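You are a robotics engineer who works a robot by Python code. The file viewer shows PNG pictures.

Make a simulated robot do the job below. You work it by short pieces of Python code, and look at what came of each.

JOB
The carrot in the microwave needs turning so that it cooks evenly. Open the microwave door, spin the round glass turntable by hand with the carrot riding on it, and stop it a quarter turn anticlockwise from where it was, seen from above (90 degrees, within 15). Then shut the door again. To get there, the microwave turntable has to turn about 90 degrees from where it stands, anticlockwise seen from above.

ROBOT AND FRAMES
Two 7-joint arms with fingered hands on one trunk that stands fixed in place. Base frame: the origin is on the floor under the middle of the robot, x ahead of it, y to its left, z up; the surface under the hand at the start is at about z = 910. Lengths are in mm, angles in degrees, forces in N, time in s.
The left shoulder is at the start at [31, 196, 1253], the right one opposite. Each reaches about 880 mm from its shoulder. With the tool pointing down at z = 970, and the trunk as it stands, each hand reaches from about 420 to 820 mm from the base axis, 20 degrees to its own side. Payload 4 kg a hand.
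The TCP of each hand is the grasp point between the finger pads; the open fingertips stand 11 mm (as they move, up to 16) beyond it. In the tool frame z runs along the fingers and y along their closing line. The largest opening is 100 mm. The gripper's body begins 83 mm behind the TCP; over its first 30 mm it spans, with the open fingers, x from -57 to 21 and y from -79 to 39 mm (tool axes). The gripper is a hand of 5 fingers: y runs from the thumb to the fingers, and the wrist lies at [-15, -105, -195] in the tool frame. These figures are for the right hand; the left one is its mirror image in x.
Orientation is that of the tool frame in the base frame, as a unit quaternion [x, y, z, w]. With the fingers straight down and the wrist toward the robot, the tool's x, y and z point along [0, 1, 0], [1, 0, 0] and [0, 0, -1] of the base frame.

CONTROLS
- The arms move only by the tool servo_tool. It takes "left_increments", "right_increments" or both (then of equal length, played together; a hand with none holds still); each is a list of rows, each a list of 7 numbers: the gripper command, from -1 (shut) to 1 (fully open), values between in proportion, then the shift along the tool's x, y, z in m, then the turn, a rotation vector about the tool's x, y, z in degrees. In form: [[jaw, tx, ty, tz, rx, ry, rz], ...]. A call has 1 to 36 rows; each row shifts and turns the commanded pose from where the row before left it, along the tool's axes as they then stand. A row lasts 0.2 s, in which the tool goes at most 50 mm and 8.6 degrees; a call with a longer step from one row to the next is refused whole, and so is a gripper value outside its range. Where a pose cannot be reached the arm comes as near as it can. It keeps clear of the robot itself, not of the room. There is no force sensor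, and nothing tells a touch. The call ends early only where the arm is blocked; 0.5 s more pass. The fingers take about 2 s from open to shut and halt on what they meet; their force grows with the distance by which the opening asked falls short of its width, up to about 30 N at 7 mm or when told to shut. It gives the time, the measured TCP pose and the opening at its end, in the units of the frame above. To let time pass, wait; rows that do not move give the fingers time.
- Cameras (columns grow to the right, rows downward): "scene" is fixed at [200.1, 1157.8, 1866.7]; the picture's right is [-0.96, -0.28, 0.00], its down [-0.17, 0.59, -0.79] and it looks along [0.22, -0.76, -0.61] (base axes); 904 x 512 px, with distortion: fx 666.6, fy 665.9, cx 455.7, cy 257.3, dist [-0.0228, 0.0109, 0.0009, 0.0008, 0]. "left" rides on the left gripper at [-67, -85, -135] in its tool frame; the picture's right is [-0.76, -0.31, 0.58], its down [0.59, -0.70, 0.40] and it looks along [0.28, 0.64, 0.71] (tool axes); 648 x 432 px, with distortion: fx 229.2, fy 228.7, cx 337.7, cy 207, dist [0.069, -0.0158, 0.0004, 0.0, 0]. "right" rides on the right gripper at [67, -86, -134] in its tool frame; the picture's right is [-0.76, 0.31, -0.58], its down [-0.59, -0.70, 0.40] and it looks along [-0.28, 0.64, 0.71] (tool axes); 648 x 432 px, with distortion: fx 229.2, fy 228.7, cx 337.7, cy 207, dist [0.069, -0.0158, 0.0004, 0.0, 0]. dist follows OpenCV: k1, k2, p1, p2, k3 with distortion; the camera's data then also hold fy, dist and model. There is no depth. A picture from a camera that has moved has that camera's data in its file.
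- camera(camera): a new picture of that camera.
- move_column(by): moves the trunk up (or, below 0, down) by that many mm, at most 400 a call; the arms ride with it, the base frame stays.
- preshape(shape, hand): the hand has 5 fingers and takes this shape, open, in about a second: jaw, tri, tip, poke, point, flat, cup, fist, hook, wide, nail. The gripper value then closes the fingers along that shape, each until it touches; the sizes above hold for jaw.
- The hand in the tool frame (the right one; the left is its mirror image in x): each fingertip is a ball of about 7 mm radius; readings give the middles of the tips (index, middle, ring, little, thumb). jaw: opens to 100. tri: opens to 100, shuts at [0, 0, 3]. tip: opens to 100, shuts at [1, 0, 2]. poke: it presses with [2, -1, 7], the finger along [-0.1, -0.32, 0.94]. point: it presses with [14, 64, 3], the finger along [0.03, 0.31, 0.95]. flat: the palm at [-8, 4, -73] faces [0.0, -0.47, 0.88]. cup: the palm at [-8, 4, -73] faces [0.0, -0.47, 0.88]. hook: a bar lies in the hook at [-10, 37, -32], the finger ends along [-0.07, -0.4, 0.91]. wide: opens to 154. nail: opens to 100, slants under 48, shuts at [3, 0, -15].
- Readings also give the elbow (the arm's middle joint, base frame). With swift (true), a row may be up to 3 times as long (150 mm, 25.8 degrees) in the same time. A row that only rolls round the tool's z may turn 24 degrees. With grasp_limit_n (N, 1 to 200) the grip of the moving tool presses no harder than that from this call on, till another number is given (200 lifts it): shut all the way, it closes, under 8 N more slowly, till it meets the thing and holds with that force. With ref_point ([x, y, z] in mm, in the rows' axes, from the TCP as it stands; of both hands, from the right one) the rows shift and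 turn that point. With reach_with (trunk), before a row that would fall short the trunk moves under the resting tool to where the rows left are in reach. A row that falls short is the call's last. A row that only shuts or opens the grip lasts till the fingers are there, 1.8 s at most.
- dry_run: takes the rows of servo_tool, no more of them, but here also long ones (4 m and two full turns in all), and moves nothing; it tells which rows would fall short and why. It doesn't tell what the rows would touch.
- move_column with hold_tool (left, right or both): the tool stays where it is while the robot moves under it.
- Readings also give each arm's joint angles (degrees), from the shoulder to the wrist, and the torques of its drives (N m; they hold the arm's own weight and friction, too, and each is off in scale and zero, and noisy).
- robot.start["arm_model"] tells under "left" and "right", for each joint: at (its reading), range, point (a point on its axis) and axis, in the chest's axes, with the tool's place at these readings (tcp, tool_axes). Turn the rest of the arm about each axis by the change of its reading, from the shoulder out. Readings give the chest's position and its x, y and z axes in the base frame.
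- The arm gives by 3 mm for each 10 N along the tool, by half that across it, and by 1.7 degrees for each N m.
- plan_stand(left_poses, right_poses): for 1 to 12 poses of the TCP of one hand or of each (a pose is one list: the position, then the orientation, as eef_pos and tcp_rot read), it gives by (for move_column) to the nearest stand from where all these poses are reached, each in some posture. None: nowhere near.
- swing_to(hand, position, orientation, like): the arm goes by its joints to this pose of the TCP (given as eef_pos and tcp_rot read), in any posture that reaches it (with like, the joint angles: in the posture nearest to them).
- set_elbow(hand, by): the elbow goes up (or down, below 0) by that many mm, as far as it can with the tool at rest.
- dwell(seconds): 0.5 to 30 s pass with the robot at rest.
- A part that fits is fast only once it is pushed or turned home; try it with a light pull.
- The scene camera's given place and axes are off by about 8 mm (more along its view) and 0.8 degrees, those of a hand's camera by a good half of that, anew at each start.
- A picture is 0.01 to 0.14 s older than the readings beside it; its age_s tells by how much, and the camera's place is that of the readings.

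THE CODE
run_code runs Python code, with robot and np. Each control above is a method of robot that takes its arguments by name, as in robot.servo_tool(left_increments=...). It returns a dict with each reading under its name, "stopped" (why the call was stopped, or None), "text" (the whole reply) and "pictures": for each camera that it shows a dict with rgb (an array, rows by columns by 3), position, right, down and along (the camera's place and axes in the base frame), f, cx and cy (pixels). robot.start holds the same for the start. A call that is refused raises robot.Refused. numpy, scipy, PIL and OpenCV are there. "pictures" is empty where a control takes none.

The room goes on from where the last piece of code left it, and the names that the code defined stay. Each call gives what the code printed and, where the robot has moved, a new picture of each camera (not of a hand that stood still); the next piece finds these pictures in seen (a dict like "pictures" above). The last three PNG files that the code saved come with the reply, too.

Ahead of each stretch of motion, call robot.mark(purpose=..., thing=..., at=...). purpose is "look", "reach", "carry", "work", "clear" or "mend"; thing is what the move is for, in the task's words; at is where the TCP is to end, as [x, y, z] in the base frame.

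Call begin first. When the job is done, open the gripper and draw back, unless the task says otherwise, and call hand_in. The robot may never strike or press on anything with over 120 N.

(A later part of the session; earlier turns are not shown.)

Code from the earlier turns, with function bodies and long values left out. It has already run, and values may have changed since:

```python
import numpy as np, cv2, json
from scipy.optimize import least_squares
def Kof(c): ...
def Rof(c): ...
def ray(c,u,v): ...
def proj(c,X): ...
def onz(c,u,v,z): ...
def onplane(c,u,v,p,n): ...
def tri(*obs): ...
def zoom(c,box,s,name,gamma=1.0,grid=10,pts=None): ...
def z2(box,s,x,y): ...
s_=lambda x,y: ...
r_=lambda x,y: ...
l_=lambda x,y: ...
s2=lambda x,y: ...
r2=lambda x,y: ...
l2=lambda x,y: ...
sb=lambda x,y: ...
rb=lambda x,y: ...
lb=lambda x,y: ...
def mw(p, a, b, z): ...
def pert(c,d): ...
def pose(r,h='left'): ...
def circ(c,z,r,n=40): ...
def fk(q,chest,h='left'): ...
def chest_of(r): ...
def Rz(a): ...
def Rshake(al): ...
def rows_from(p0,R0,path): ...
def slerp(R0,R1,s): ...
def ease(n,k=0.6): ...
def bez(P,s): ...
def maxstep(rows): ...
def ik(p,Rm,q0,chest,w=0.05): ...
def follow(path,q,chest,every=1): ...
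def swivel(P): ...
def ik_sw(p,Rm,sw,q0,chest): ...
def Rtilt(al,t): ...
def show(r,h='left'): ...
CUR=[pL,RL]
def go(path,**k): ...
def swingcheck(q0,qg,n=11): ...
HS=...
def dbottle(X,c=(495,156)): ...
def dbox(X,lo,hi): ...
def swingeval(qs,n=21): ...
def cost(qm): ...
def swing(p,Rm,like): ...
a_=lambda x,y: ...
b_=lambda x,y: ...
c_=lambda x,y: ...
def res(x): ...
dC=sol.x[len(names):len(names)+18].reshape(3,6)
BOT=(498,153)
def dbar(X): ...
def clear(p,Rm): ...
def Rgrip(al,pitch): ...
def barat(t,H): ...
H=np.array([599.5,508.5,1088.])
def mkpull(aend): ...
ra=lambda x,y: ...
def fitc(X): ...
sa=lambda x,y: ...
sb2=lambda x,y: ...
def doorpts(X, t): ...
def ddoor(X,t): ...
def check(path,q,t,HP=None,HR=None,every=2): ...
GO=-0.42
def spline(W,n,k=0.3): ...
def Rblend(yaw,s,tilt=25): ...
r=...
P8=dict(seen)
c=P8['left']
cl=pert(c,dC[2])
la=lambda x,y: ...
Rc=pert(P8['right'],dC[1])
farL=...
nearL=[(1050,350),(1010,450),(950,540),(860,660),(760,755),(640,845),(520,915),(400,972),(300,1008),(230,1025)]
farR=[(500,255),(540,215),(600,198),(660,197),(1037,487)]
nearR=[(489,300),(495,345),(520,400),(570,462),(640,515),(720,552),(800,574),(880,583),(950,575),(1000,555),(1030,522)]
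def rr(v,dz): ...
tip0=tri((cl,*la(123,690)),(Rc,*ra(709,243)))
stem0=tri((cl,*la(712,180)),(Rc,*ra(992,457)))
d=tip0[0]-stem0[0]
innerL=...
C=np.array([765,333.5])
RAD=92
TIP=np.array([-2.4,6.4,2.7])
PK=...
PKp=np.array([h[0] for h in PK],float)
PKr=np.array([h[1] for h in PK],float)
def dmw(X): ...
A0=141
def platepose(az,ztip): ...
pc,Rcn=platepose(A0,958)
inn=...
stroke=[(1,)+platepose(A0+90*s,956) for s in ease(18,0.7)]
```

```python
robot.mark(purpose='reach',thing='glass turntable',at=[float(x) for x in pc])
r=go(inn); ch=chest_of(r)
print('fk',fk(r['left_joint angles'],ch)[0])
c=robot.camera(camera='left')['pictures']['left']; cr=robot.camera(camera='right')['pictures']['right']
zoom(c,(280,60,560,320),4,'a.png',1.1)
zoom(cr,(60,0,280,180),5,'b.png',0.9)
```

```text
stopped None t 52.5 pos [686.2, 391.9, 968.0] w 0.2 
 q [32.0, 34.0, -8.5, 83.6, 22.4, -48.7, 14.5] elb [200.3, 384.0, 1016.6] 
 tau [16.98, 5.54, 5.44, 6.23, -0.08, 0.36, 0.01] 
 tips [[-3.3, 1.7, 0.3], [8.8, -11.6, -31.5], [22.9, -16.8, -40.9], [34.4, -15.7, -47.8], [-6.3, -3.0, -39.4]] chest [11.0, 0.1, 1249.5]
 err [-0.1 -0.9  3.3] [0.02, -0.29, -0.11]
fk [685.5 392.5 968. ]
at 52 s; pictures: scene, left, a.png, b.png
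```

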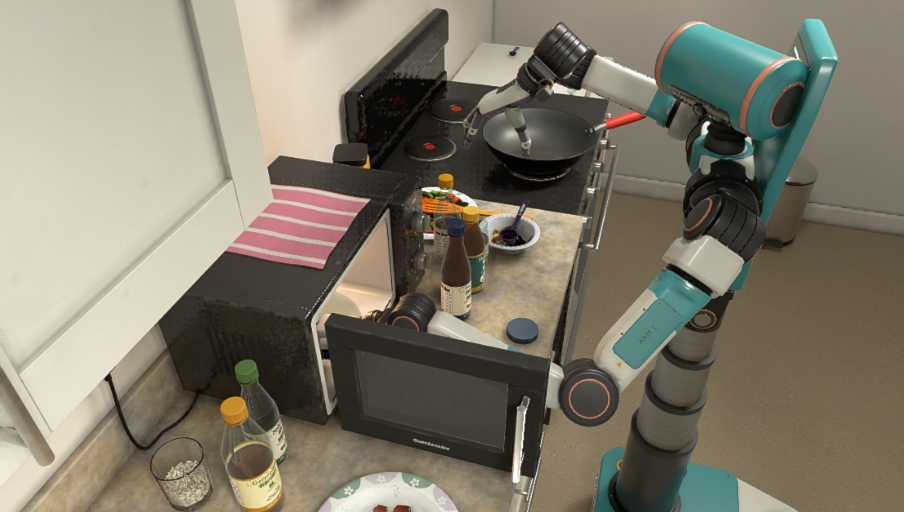

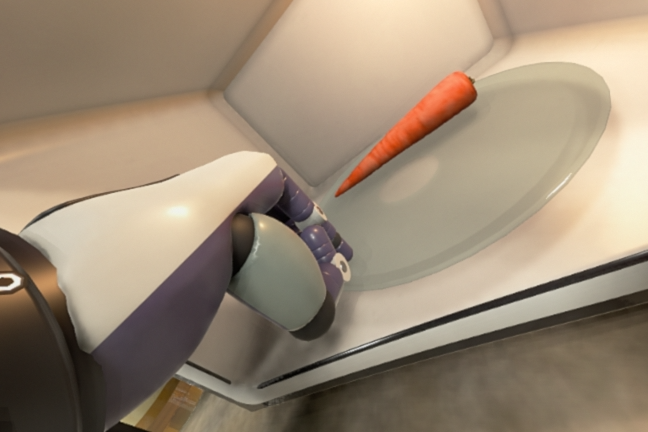

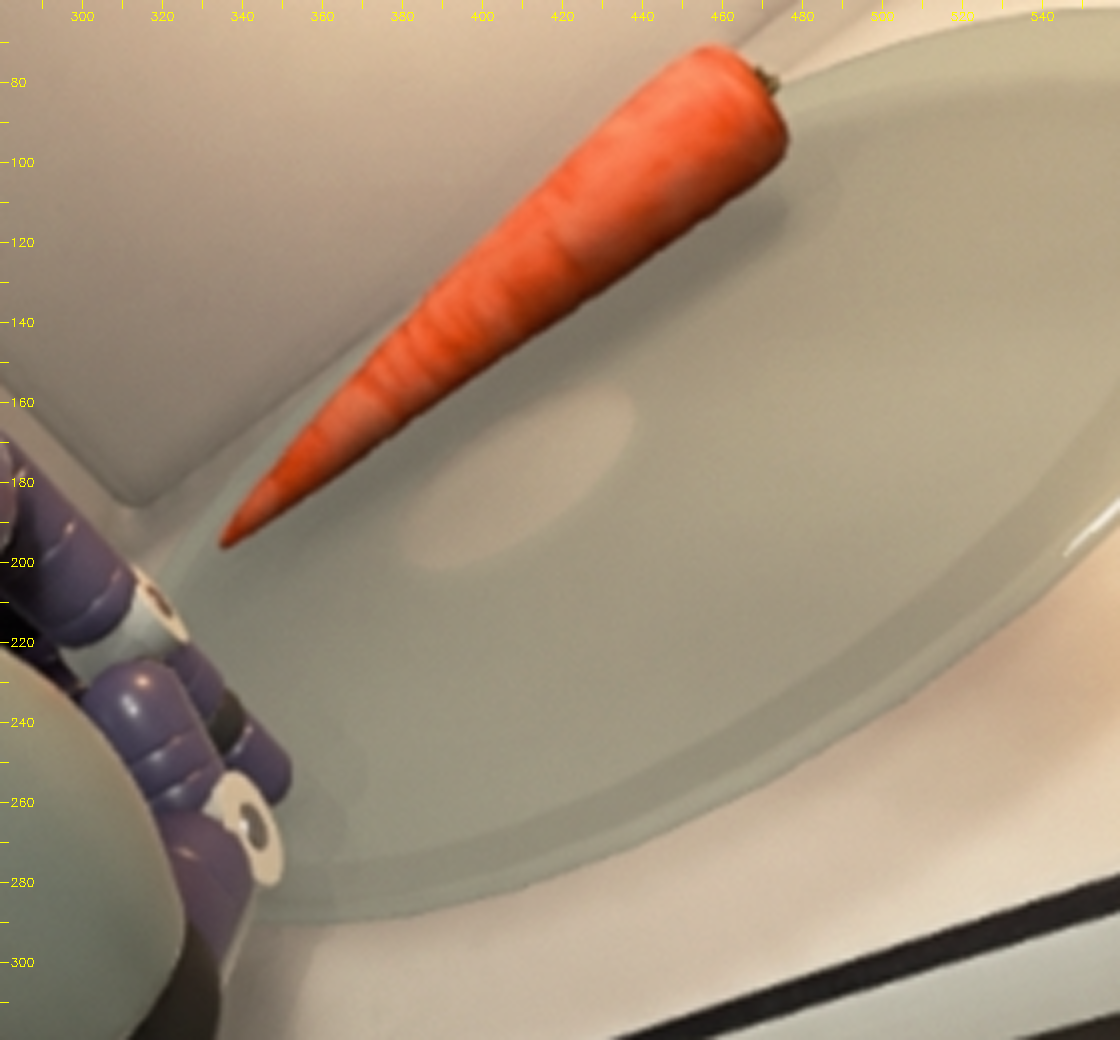

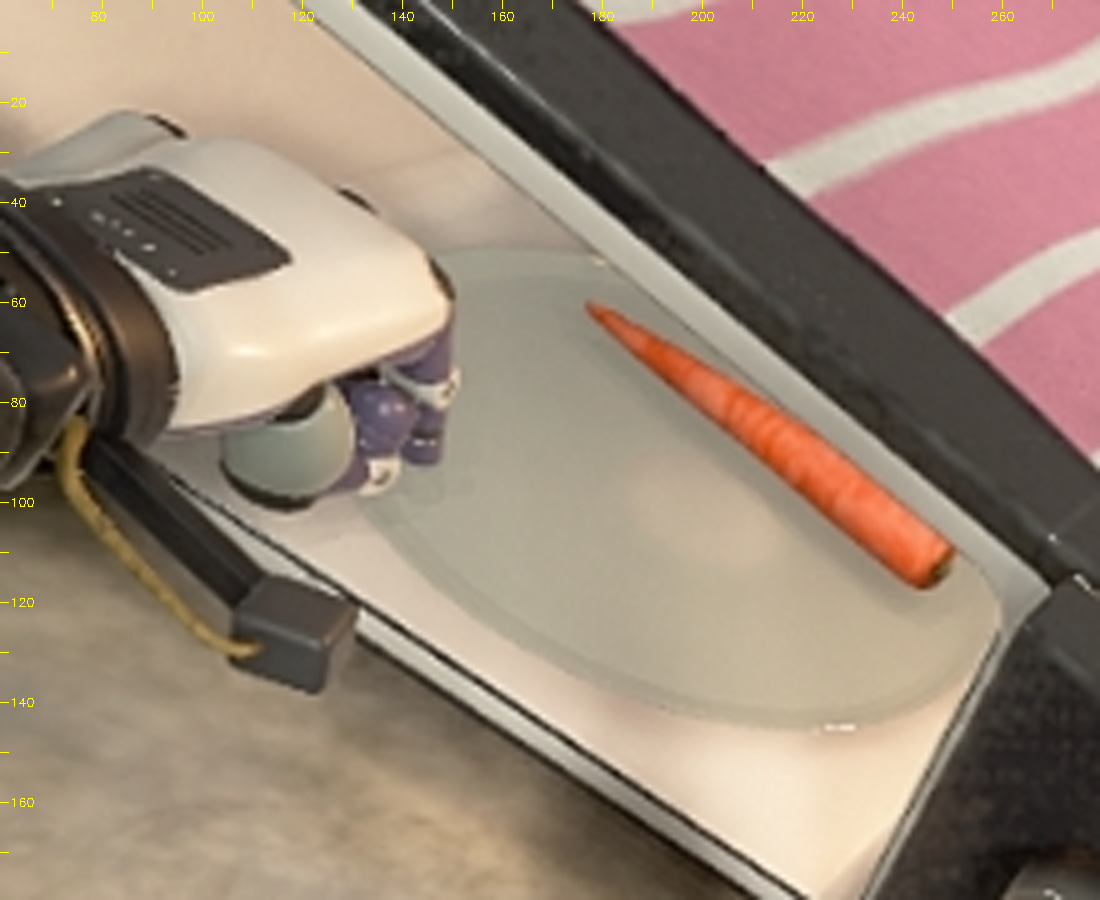

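```python
P9={'left':c,'right':cr}
TIP=np.array(r['left_fingertips'][0]); t0=CUR[0]+CUR[1]@TIP
r0=np.hypot(*(t0[:2]-C)); a0=np.degrees(np.arctan2(t0[1]-C[1],t0[0]-C[0])); print(t0,r0,a0)
def platepose(da,dz=-0.6):
    Rm=Rtilt(8-20*da/90,25)
    t=np.array([C[0]+r0*np.cos(np.radians(a0+da)),C[1]+r0*np.sin(np.radians(a0+da)),t0[2]+dz]); return t-Rm@TIP,Rm
stroke=[(1,)+platepose(90*s) for s in ease(20,0.85)]
q=check(stroke,r['left_joint angles'],90,PKp,PKr,every=5)
robot.mark(purpose='work',thing='glass turntable',at=[float(x) for x in stroke[-1][1]])
r=go(stroke); ch=chest_of(r)
c=robot.camera(camera='left')['pictures']['left']; cr=robot.camera(camera='right')['pictures']['right']
zoom(cr,(60,0,300,220),5,'b.png',0.9)
```

```text
[688.4 389.8 965.2] 95.04380863169094 143.69621637532092
0 [685. 391. 964.] [ 32.  34.  -9.  83.  23. -49.  14.] e0 elb [ 199.  384. 1015.] door 41 bar 101 mw 22 bot 112 top 48
5 [672. 362. 964.] [ 29.  35.  -9.  88.  25. -49.  13.] e0 elb [ 188.  387. 1009.] door 44 bar 104 mw 22 bot 88 top 46
10 [672. 312. 964.] [ 30.  34. -13.  90.  29. -49.  10.] e0 elb [ 193.  380. 1007.] door 52 bar 116 mw 22 bot 53 top 44
15 [694. 272. 964.] [ 35.  31. -17.  85.  34. -47.   4.] e0 elb [ 218.  366. 1015.] door 63 bar 125 mw 22 bot 38 top 41
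19 [708. 260. 964.] [ 38.  30. -19.  81.  37. -46.   0.] e0 elb [ 231.  360. 1022.] door 65 bar 129 mw 22 bot 41 top 45
stopped None t 56.7 pos [709.0, 261.3, 967.4] w 0.2 
 q [38.2, 30.3, -19.0, 81.6, 36.9, -45.9, 0.6] elb [235.4, 358.5, 1023.1] 
 tau [15.8, 3.27, 3.47, 6.51, 0.12, -0.16, 0.1] 
 tips [[-3.5, -8.1, -4.2], [8.8, -11.6, -31.5], [22.9, -16.8, -40.9], [34.4, -15.7, -47.8], [-6.3, -3.0, -39.4]] chest [11.0, 0.3, 1249.5]
 err [1.2 0.8 3.3] [-0.07, -0.62, 0.03]
at 57 s; pictures: scene, left, b.png
```

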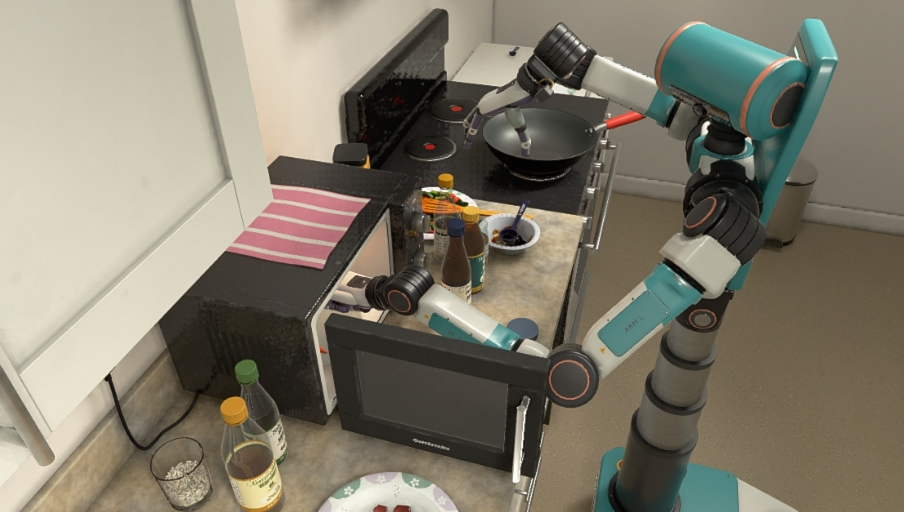

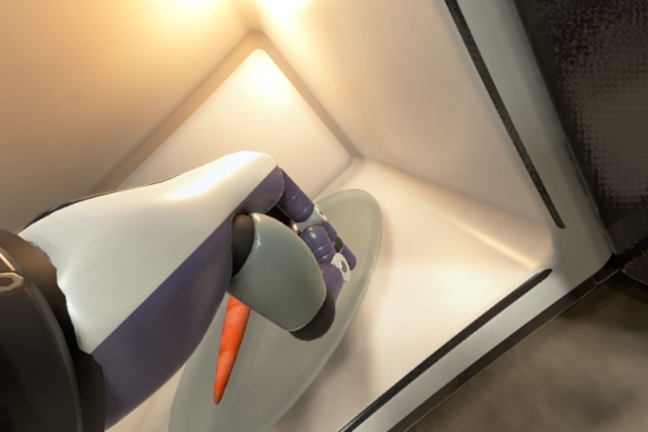

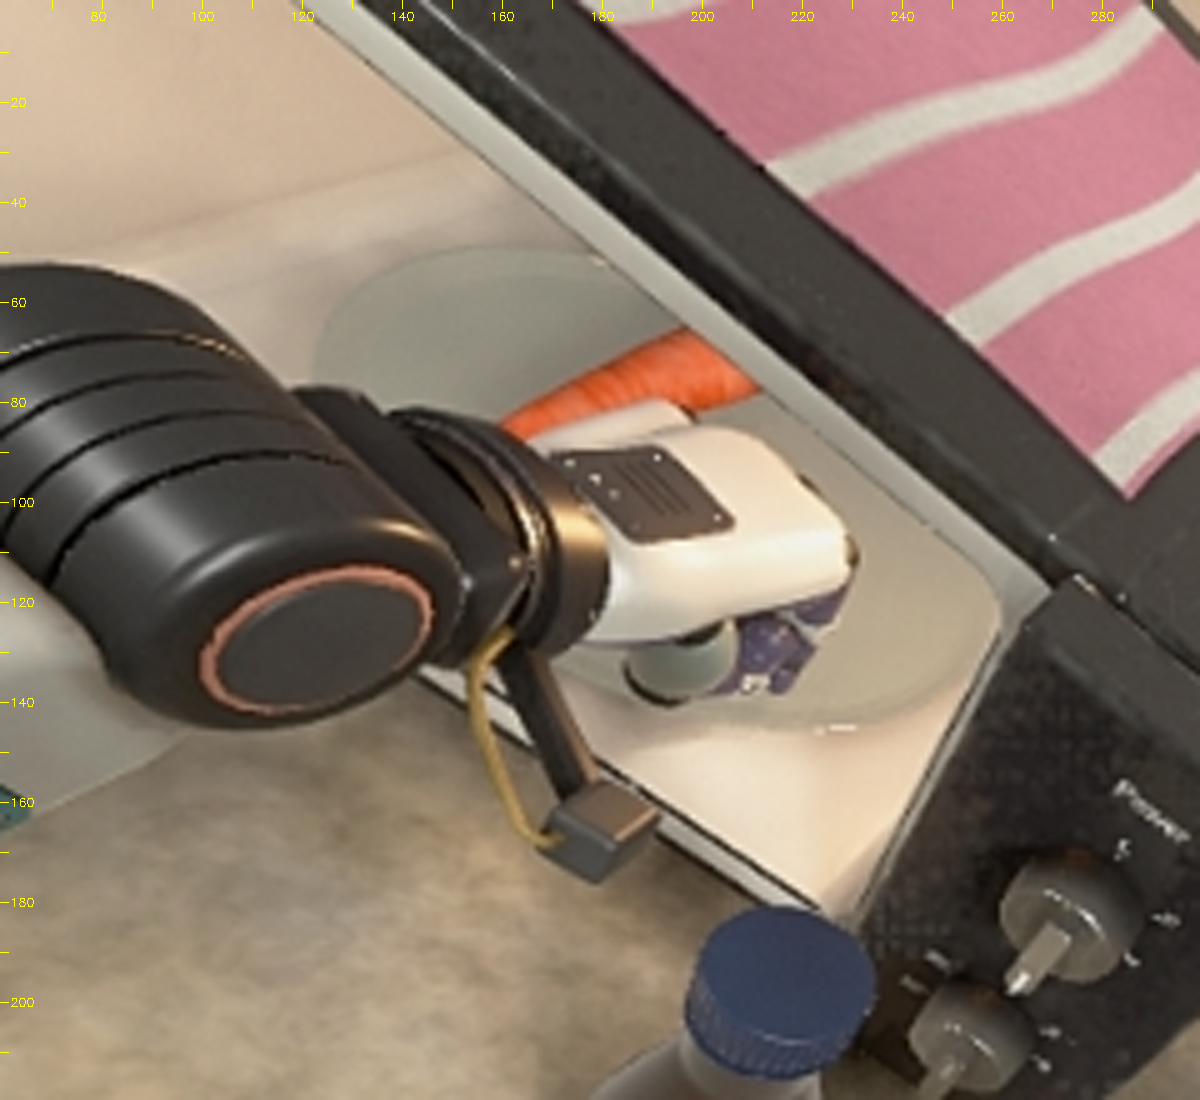

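```python
P10={'left':c,'right':cr}
def carrot_axis(cam,cal,z=None,name=None):
    im=cam['rgb'].astype(float); m=((im[...,0]>1.55*im[...,1])&(im[...,0]>1.9*im[...,2])&(im[...,0]>110)).astype(np.uint8)
    n,lab,stt,_=cv2.connectedComponentsWithStats(m); k=1+np.argmax(stt[1:,4]); ys,xs=np.nonzero(lab==k)
    cc=pert(cam,cal); return cc,np.c_[xs,ys].astype(float)
def az(X): return np.degrees(np.arctan2(X[1]-C[1],X[0]-C[0]))%360,np.hypot(X[0]-C[0],X[1]-C[1])
zoom(c,(190,280,280,420),7,'a.png',1.0)
c9=pert(P9['left'],dC[2]); c10=pert(c,dC[2])
cc,px=carrot_axis(c,dC[2]); tp=px[px[:,1]>=px[:,1].max()-0.5].mean(0); print(tp)
for z in (961,963,965):
    b=onz(c9,*z2((280,60),4,221,548),z); a=onz(c10,tp[0],tp[1]+0.5,z); b2=onz(cl,*la(123,690),z)
    print(z,'before',b,np.round(az(b),1),b2,np.round(az(b2),1),'after',a,np.round(az(a),1))
# axis: tip plus the middle of a cross-section further up
row=px[np.abs(px[:,1]-325)<1].mean(0); a=onz(c10,tp[0],tp[1],963); m=onz(c10,*row,971); d=a-m; print('dir now',np.degrees(np.arctan2(d[1],d[0]))%360,np.linalg.norm(d))
p,Rm=pose(r); tn=p+Rm@np.array(r['left_fingertips'][0]); print('finger',tn,az(tn))
```

```text
[216. 403.]
961 before [809.7 416.7 961. ] [61.8 94.4] [810.4 415.6 961. ] [61.  93.8] after [686.9 381.4 961. ] [148.5  91.6]
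963 before [804.4 414.3 963. ] [64.  89.9] [805.3 413.6 963. ] [63.3 89.7] after [684.2 377.9 963. ] [151.2  92.1]
965 before [799.1 412.  965. ] [66.5 85.6] [800.2 411.7 965. ] [65.8 85.7] after [681.6 374.4 965. ] [153.9  92.8]
dir now 172.46751184109627 51.75420024635959
finger [699.4 259.8 967.7] (np.float64(228.32000316063363), np.float64(98.72232253814094))
at 57 s; pictures: a.png
```

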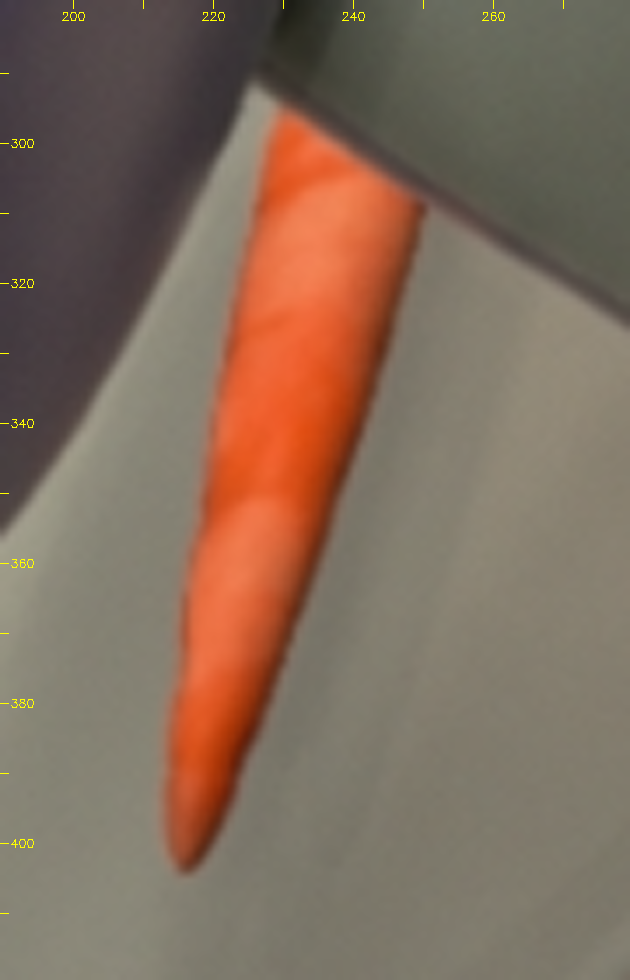

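```python
pe,Re=CUR[0].copy(),CUR[1]
OUTP=np.array([540,335,1018.]); Ro=Rblend(5,0.95)
up=[(1,pe+[0,0,d],Re) for d in (3,8)]
ex=[(1,bez([pe+[0,0,8],pe+[0,0,50],[640,300,1015],OUTP],s),slerp(Re,Ro,s)) for s in ease(9,0.5)]
print(maxstep(rows_from(*CUR,up+ex)))
q=check(up+ex,r['left_joint angles'],90,PKp,PKr,every=2)
t=robot.dry_run(left_increments=rows_from(*CUR,up+ex))['text'].split('\n')[0]; print(t)
if t.startswith('every'):
    robot.mark(purpose='clear',thing='glass turntable',at=[float(x) for x in OUTP])
    r=go(up+ex); ch=chest_of(r)
    c=robot.camera(camera='left')['pictures']['left']; cr=robot.camera(camera='right')['pictures']['right']
    zoom(cr,(60,0,300,220),5,'b.png',0.9); zoom(c,(280,100,480,280),6,'a.png',1.2)
```

```text
(np.float64(32.9), np.float64(2.6))
0 [708. 260. 967.] [ 38.  30. -19.  81.  37. -46.   1.] e0 elb [ 232.  360. 1023.] door 64 bar 128 mw 25 bot 42 top 45
2 [707. 261. 981.] [ 39.  30. -18.  83.  35. -48.   3.] e0 elb [ 233.  360. 1024.] door 64 bar 128 mw 31 bot 44 top 46
4 [ 691.  270. 1000.] [ 36.  31. -16.  90.  30. -53.  10.] e0 elb [ 223.  365. 1018.] door 62 bar 126 mw 28 bot 40 top 43
6 [ 648.  291. 1012.] [ 29.  33. -10. 101.  26. -58.  17.] e0 elb [ 189.  381. 1005.] door 56 bar 120 mw 41 bot 36 top 45
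8 [ 589.  317. 1016.] [ 18.  37.  -3. 113.  24. -62.  23.] e0 elb [137. 400. 993.] door 55 bar 119 mw 64 bot 60 top 62
10 [ 540.  335. 1018.] [  9.  38.   5. 122.  24. -65.  26.] e0 elb [ 92. 410. 986.] door 60 bar 123 mw 95 bot 94 top 83
every row is in reach
stopped None t 59.4 pos [538.7, 335.4, 1017.5] w 0.2 
 q [8.4, 39.7, 4.3, 122.7, 23.8, -64.3, 27.5] elb [90.5, 415.8, 990.8] 
 tau [12.18, 7.71, 7.54, 6.91, -0.26, 0.88, 0.07] 
 tips [[-3.3, 1.7, 0.3], [8.8, -11.6, -31.5], [22.9, -16.8, -40.9], [34.4, -15.7, -47.8], [-6.3, -3.0, -39.4]] chest [11.6, 0.2, 1249.5]
 err [-1.3  0.4 -0.5] [0.26, 0.16, -0.02]
at 59 s; pictures: scene, left, b.png, a.png
```

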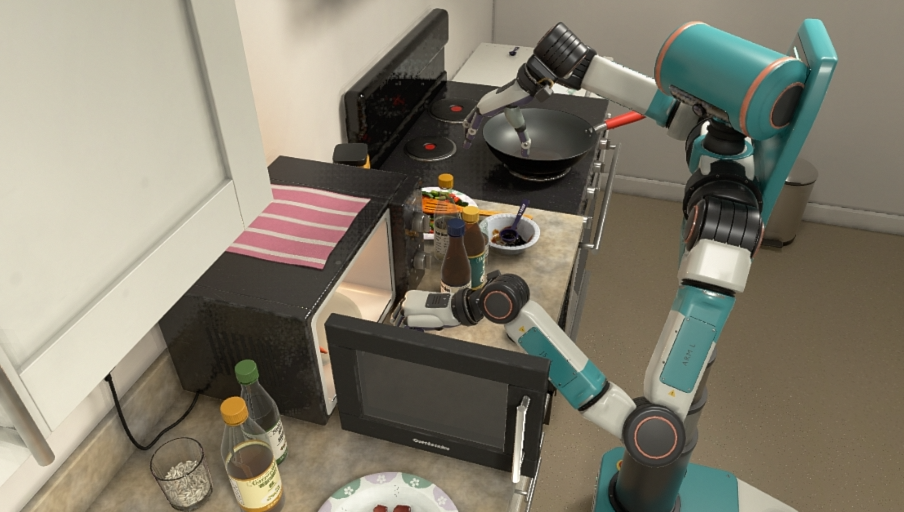

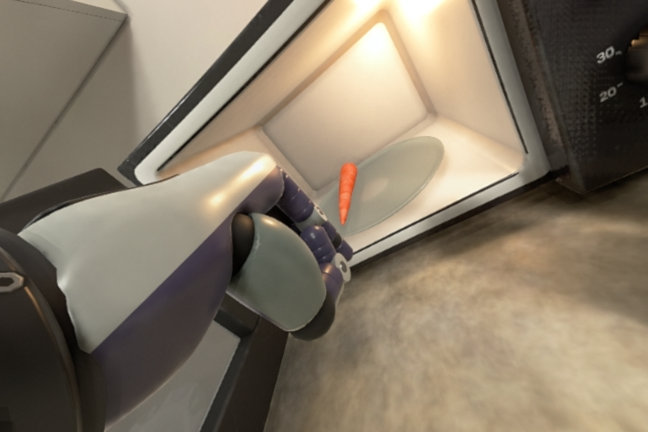

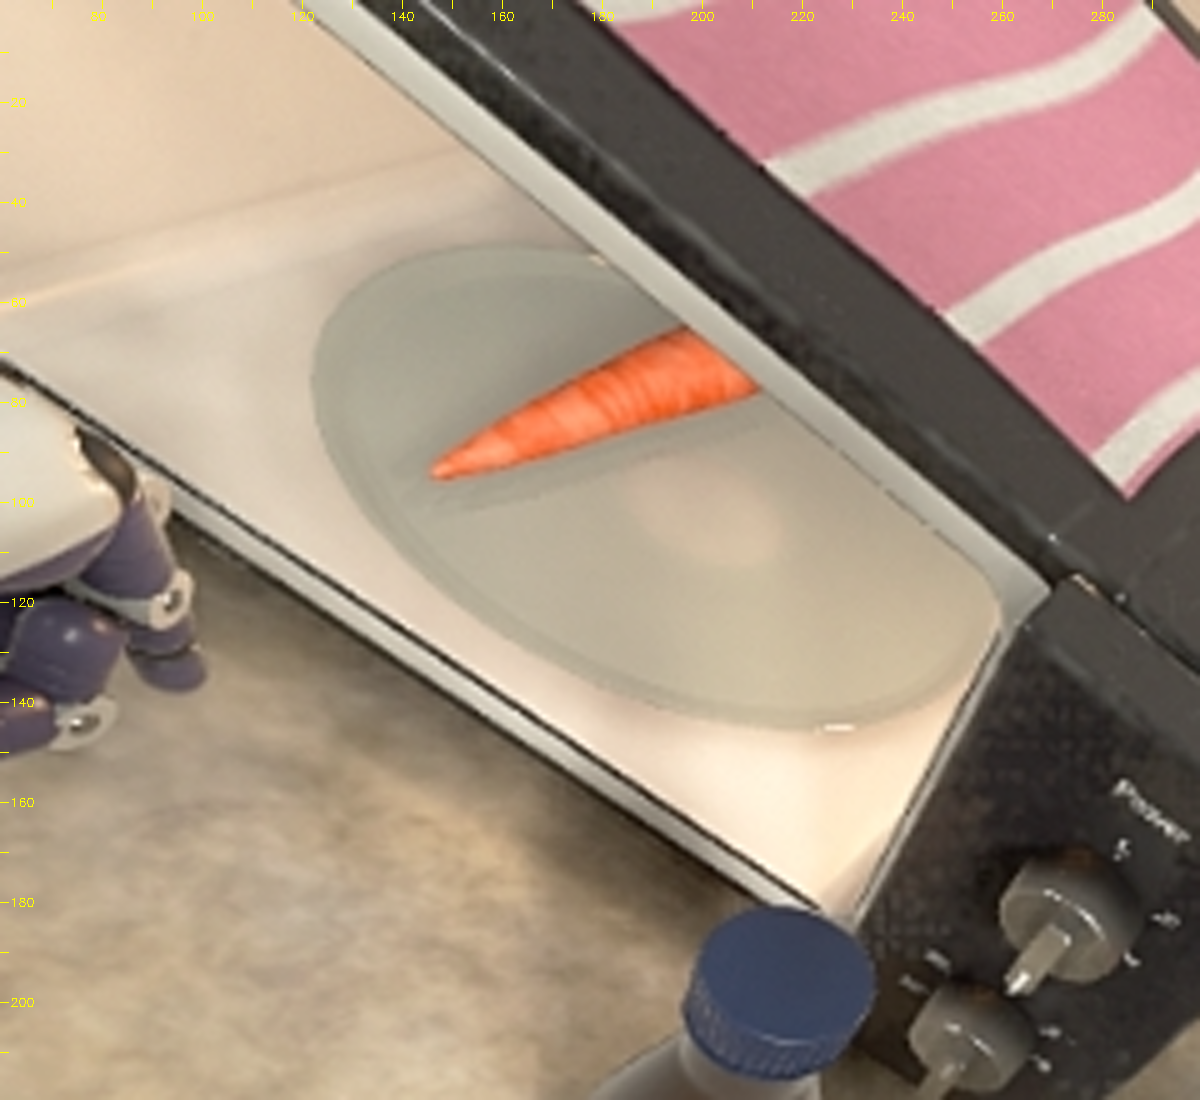

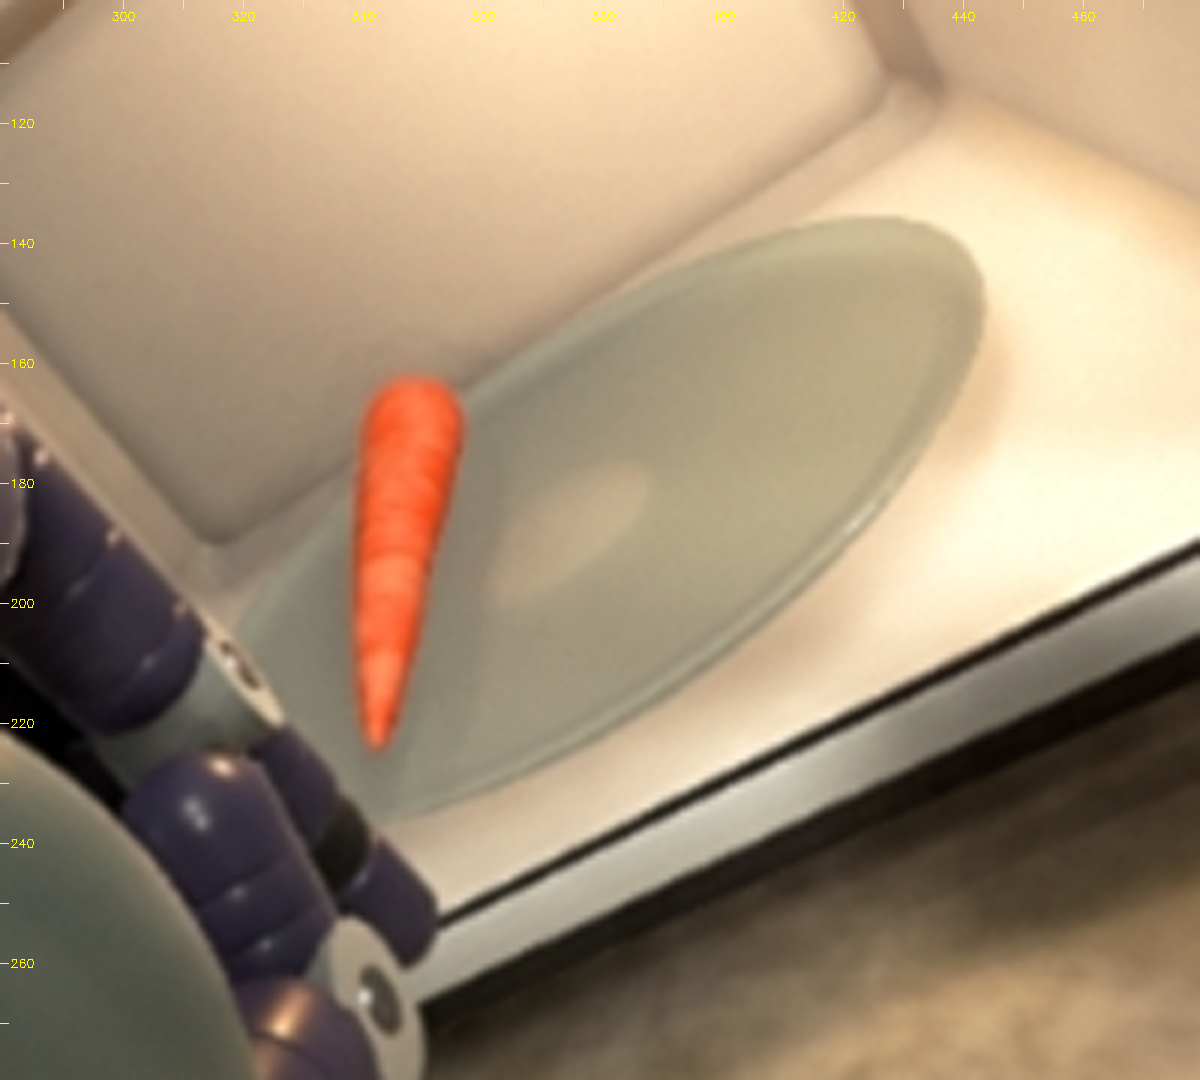

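```python
c11=pert(c,dC[2]); r11=pert(cr,dC[1])
tip1=tri((c11,*z2((280,100),6,377,750)),(r11,*z2((60,0),5,431,474))); print(tip1,az(tip1[0]),az(tip0[0]))
mid=onz(r11,*z2((60,0),5,700,365),973); d=tip1[0]-mid; print('dir',np.degrees(np.arctan2(d[1],d[0]))%360)
b=onz(c11,*z2((280,100),6,413,420),978); d=tip1[0]-b; print('dir',np.degrees(np.arctan2(d[1],d[0]))%360,np.linalg.norm(d))
sc=seen['scene']; zoom(sc,(470,330,600,500),6,'b.png',0.7)
HB=barat(89.9,H); print('bar at 90',HB)
Rh=Rshake(-48); zh=Rh[:,2]
PRE=HB-40*zh
W=[CUR[0],[400,352,1020],[265,390,1038],[208,455,1060],[203,520,1076],[220,566,1085],PRE]
pp,ss=spline(W,22,0.4)
back=[(1+(GO-1)*min(1,s*5),p_,Rblend(np.interp(s,[0,.5,.9,1],[5,4,-11,-11]),0.95*np.clip((0.75-s)/.75,0,1))) for p_,s in zip(pp,ss)]
print(maxstep(rows_from(*CUR,back)))
q=check(back,r['left_joint angles'],90,every=2)
thc=np.array([89,87,84,80,75.5,71,66,61,56,51,46,41,36,31,26,21.5,17,13,9.5,6.5,4.2,2.5,1.3,0.5,0])
cl_=[(-1,barat(t,H)+7*zh,Rh) for t in thc]
follow(cl_,q,ch,3)
print(robot.dry_run(left_increments=rows_from(*CUR,back+cl_[::2]))['text'])
```

```text
(array([688. , 384.2, 960.5]), [2.8, 2.8]) (np.float64(146.63947265523666), np.float64(92.23498466632967)) (np.float64(63.00917268222702), np.float64(93.62707728891687))
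dir 175.54403840809454
dir 171.56282776971779 152.1534314065395
bar at 90 [ 286.8  549.1 1088. ]
(np.float64(29.6), np.float64(6.4))
0 [ 524.  337. 1018.] [  4.  39.   8. 125.  25. -63.  29.] e0 elb [ 71. 414. 985.] door 59 bar 124 mw 97 bot 109 top 78
2 [ 486.  341. 1018.] [ -6.  35.  18. 130.  30. -59.  31.] e0 elb [ 22. 402. 973.] door 63 bar 123 mw 128 bot 141 top 78
4 [ 441.  347. 1018.] [-16.  30.  28. 135.  37. -53.  32.] e0 elb [-36. 378. 964.] door 49 bar 113 mw 169 bot 159 top 79
6 [ 389.  353. 1021.] [-28.  23.  37. 139.  49. -45.  31.] e0 elb [-102.  346.  969.] door 47 bar 110 mw 218 bot 186 top 82
8 [ 334.  363. 1026.] [-39.  16.  46. 140.  68. -36.  25.] e0 elb [-168.  312.  993.] door 35 bar 96 mw 273 bot 224 top 86
10 [ 280.  382. 1035.] [-45.   7.  54. 139.  93. -36.  13.] e0 elb [-205.  263. 1007.] door 23 bar 87 mw 327 bot 274 top 85
12 [ 233.  416. 1047.] [-45.   4.  64. 131. 114. -47.   8.] e0 elb [-208.  246. 1006.] door 17 bar 76 mw 367 bot 332 top 90
14 [ 206.  461. 1062.] [-44.   7.  69. 122. 126. -54.  12.] e0 elb [-205.  267. 1008.] door 28 bar 66 mw 391 bot 386 top 102
16 [ 202.  511. 1074.] [-43.  15.  72. 111. 131. -59.  14.] e0 elb [-192.  316. 1015.] door 35 bar 52 mw 394 bot 429 top 112
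18 [ 213.  557. 1083.] [-41.  25.  73. 100. 134. -64.  13.] e0 elb [-167.  367. 1025.] door 60 bar 41 mw 387 bot 461 top 116
20 [ 243.  576. 1087.] [-39.  30.  70.  96. 133. -62.  13.] e0 elb [-146.  392. 1028.] door 51 bar 31 mw 361 bot 459 top 116
21 [ 260.  579. 1088.] [-37.  32.  69.  95. 132. -61.  13.] e0 elb [-137.  400. 1028.] door 45 bar 29 mw 345 bot 452 top 115
0 [ 291.  539. 1088.] [-37.  30.  64. 104. 129. -53.  16.] e 0.0 elb [-138.  390. 1020.] wr [  82.  613. 1073.]
3 [ 289.  489. 1088.] [-40.  25.  62. 114. 126. -48.  19.] e 0.0 elb [-160.  363. 1016.] wr [  81.  564. 1073.]
6 [ 302.  414. 1088.] [-43.  20.  56. 128. 119. -38.  23.] e 0.0 elb [-180.  336. 1015.] wr [  93.  488. 1073.]
9 [ 335.  339. 1088.] [-46.  23.  43. 138. 103. -22.  34.] e 0.0 elb [-182.  351. 1027.] wr [ 127.  413. 1073.]
12 [ 387.  275. 1088.] [-29.  17.  30. 142.  64. -30.  61.] e 0.0 elb [-116.  310.  959.] wr [ 179.  349. 1073.]
15 [ 451.  228. 1088.] [-13.   9.  19. 138.  46. -39.  66.] e 0.0 elb [-31. 260. 916.] wr [ 243.  302. 1073.]
18 [ 512.  202. 1088.] [ -2.   5.  13. 130.  38. -41.  66.] e 0.0 elb [ 35. 234. 907.] wr [ 303.  276. 1073.]
21 [ 549.  193. 1088.] [  4.   4.  11. 124.  35. -41.  66.] e 0.0 elb [ 72. 225. 908.] wr [ 341.  267. 1073.]
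24 [ 563.  191. 1088.] [  6.   4.  10. 122.  34. -41.  66.] e 0.0 elb [ 84. 224. 910.] wr [ 354.  265. 1073.]
every row is in reach
left fingertips at the last pose, as now bent (base frame): [[565.0, 192.0, 1091.0], [534.0, 206.0, 1079.0], [523.0, 210.0, 1065.0], [519.0, 216.0, 1054.0], [535.0, 218.0, 1094.0]]
at 59 s; pictures: scene, b.png
```

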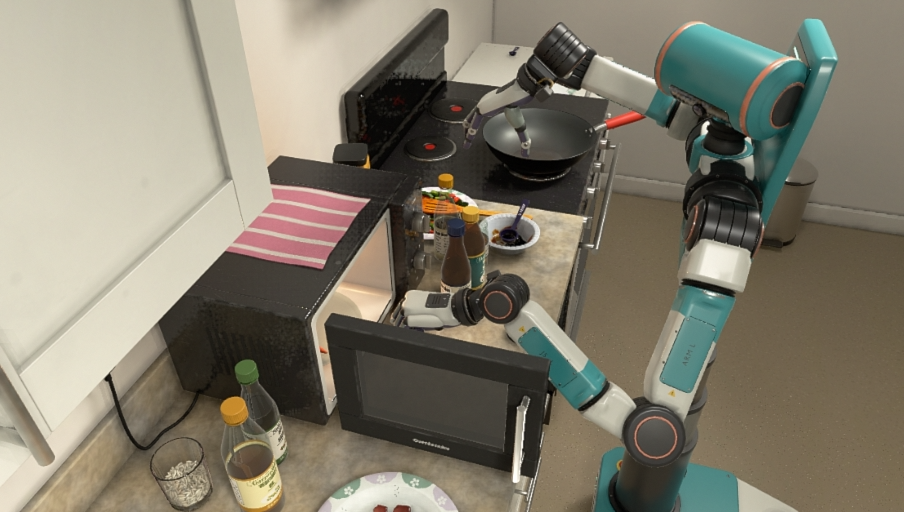

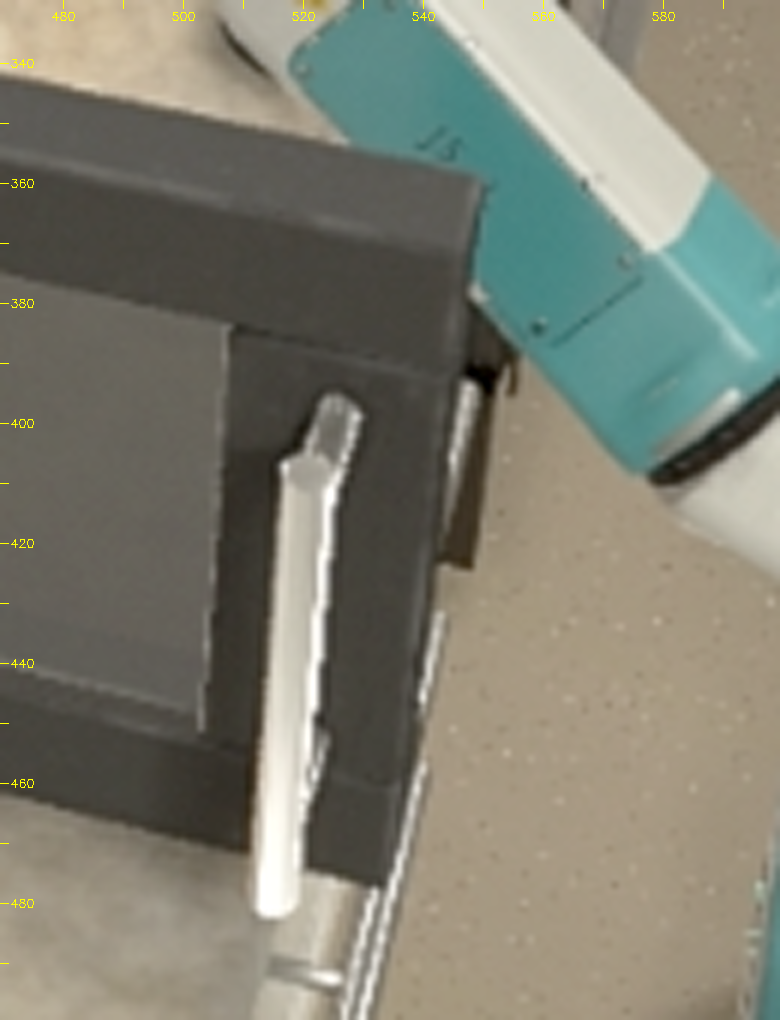

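```python
robot.mark(purpose='reach',thing='microwave door handle',at=[float(x) for x in HB+7*zh])
r=robot.preshape(shape='jaw',hand='left'); show(r)
GB=-0.36
back=[(GB,p_,R_) for g,p_,R_ in back]
t=robot.dry_run(left_increments=rows_from(*CUR,back))['text'].split('\n')[0]; print(t)
if t.startswith('every'):
    r=go(back); ch=chest_of(r)
    c=robot.camera(camera='left')['pictures']['left']
    zoom(c,(240,170,460,370),5,'a.png',0.7,pts=proj(pert(c,dC[2]),np.vstack([circ(HB,z,6.5,12) for z in (970,1088,1137)])))
```

```text
stopped None t 60.3 pos [539.0, 335.4, 1017.3] w 96.8 
 q [8.6, 39.7, 4.2, 122.6, 23.9, -64.4, 27.4] elb [90.0, 419.2, 989.6] 
 tau [11.95, 7.24, 7.88, 7.56, -0.31, 1.06, 0.11] 
 tips [[-5.3, 54.5, 0.6], [9.6, 53.3, 4.8], [28.2, 51.6, 1.9], [43.5, 44.2, -15.7], [-0.7, -55.0, 3.4]] chest [11.5, 0.3, 1249.5]
every row is in reach
stopped None t 65.2 pos [261.4, 576.5, 1089.6] w 31.5 
 q [-38.9, 32.4, 67.9, 95.4, 134.6, -59.7, 12.3] elb [-140.8, 401.2, 1034.6] 
 tau [-5.86, 8.79, 10.09, 7.04, 0.72, 0.27, 0.06] 
 tips [[-6.2, 23.0, 3.6], [11.3, 23.2, 3.2], [26.5, 24.0, 0.8], [43.1, 25.0, -12.8], [0.1, -24.3, 2.9]] chest [11.3, 0.4, 1249.4]
 err [ 1.3 -2.3  1.6] [-0.13, -0.3, -0.42]
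at 65 s; pictures: scene, left, a.png
```

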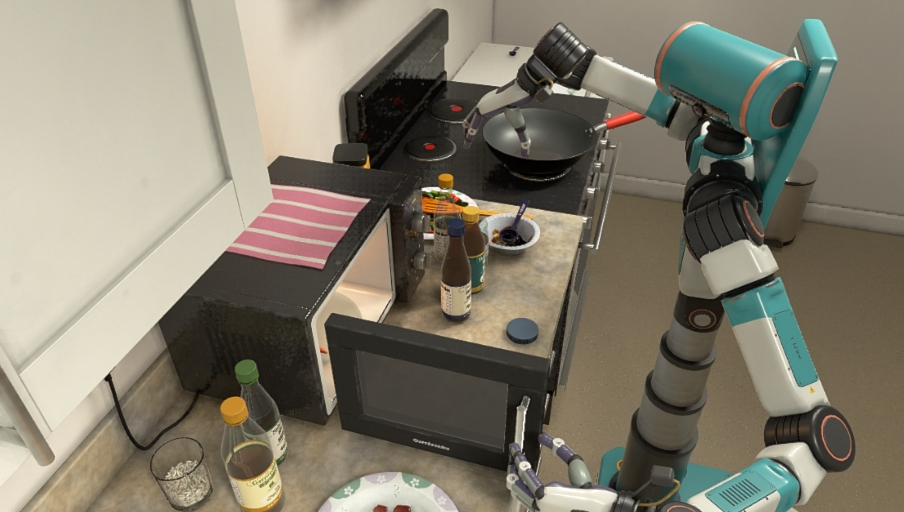

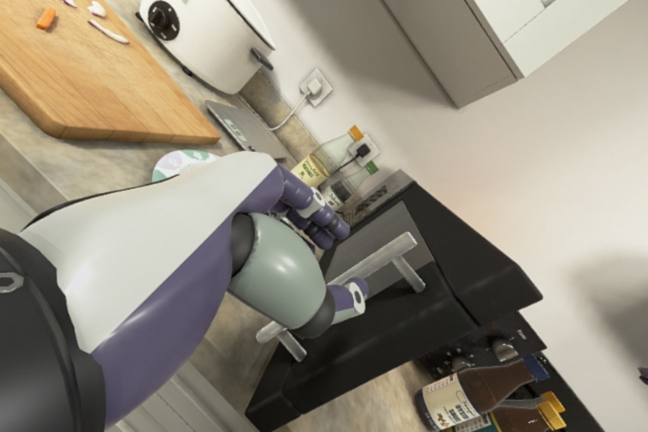

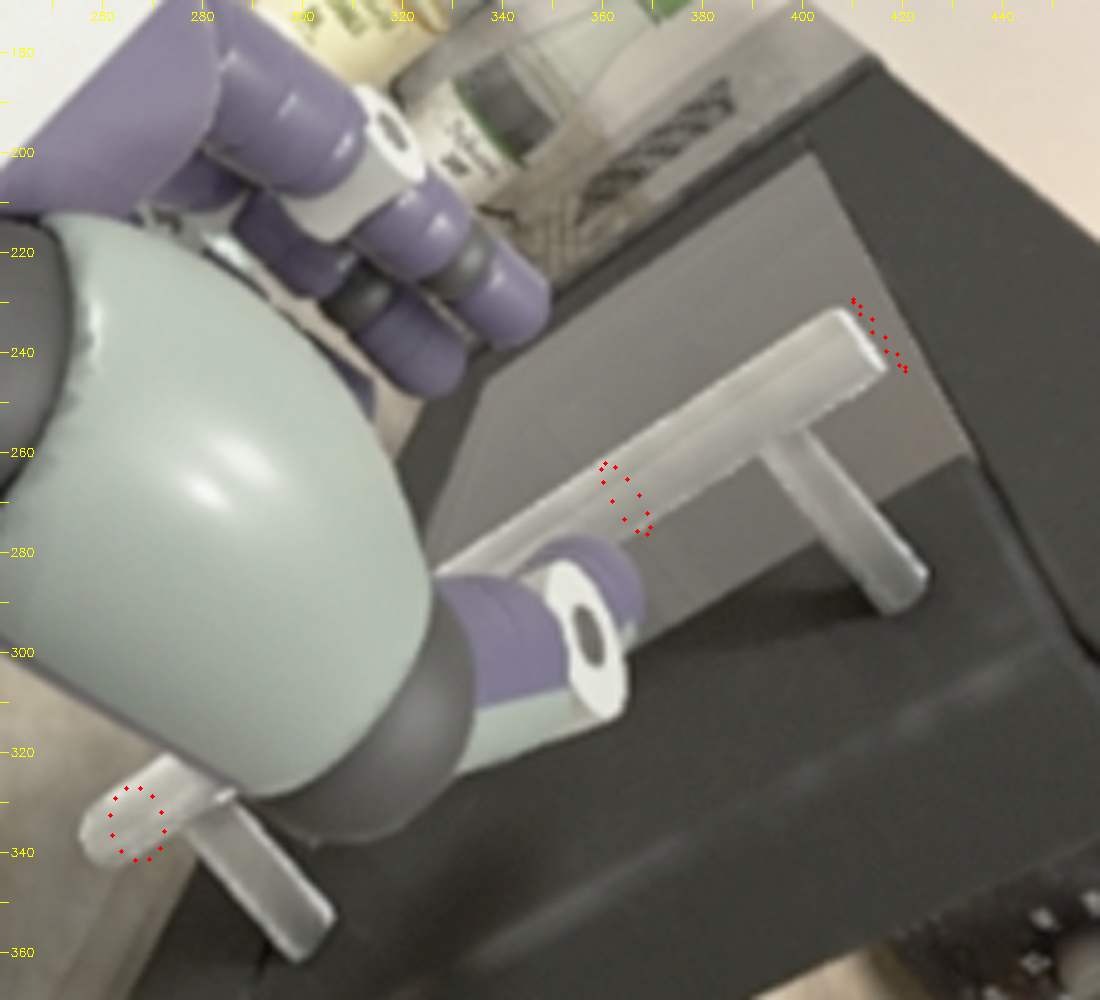

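```python
dz=np.array([0,0,-2.5])
a=CUR[0].copy(); b=HB+7*zh+dz
grip=[(GB+(-0.46-GB)*s,a+(b-a)*s,Rh) for s in ease(4)]+[(-1,b,Rh)]
als=np.interp(thc,[0,25,45,89],[-50,-50,-48,-48])
cl_=[(-1,barat(t,H)+dz+7*Rshake(al)[:,2],Rshake(al)) for t,al in zip(thc,als)]
TH=np.array([(0,-6,2),(-4,-18,-15),(-4,-29,-50),(-5,-30,-75)],float); THr=np.array([8,12,16,24.])
print([round(float((dbottle(p_+TH@R_.T,BOT)-THr).min())) for g,p_,R_ in cl_[-10:]], maxstep(rows_from(*CUR,grip+cl_)))
t=robot.dry_run(left_increments=rows_from(*CUR,grip+cl_))['text'].split('\n')[0]; print(t)
if t.startswith('every'):
    r=go(grip,grasp_limit_n=20)
    p,Rm=pose(r)
    if r['stopped'] is None and r['left_width']<16 and np.linalg.norm(p-b)<5:
        robot.mark(purpose='work',thing='microwave door',at=[float(x) for x in cl_[-1][1]])
        r=go(cl_); ch=chest_of(r)
        sc=robot.camera(camera='scene')['pictures']['scene']; cr=robot.camera(camera='right')['pictures']['right']
        zoom(sc,(280,150,560,450),4,'a.png',0.6); zoom(cr,(140,80,360,320),5,'b.png',0.6)
```

```text
[57, 36, 22, 16, 13, 14, 17, 20, 23, 23] (np.float64(27.5), np.float64(0.5))
every row is in reach
stopped None t 68.2 pos [292.1, 544.1, 1084.3] w 4.1 
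 q [-38.3, 31.0, 63.2, 102.4, 132.0, -52.5, 13.6] elb [-142.7, 394.2, 1026.4] 
 tau [-3.67, 8.35, 10.1, 6.52, 0.95, 0.18, 0.21] 
 tips [[-5.7, 8.8, 2.5], [9.5, 3.2, 1.6], [26.6, 7.9, 1.5], [43.6, 10.2, -11.4], [-1.0, 0.2, -0.6]] chest [11.5, 0.4, 1249.4]
 err [ 0.6  0.2 -1.2] [0.27, -0.39, -0.16]
stopped None t 73.7 pos [561.3, 182.6, 1086.4] w 4.9 
 q [20.1, 57.6, -36.3, 122.1, 153.7, 33.5, -8.7] elb [114.9, 474.4, 1063.9] 
 tau [12.07, 10.44, 14.64, -4.35, -0.39, 3.21, 0.15] 
 tips [[-5.7, 8.8, 2.5], [10.3, 0.2, 2.3], [26.3, 5.4, 0.8], [43.1, 6.5, -11.9], [-1.3, 0.2, -0.4]] chest [11.4, -2.7, 1246.5]
 err [-1.6 -7.9  0.9] [0.21, 0.44, 0.13]
at 74 s; pictures: scene, left, a.png, b.png
```

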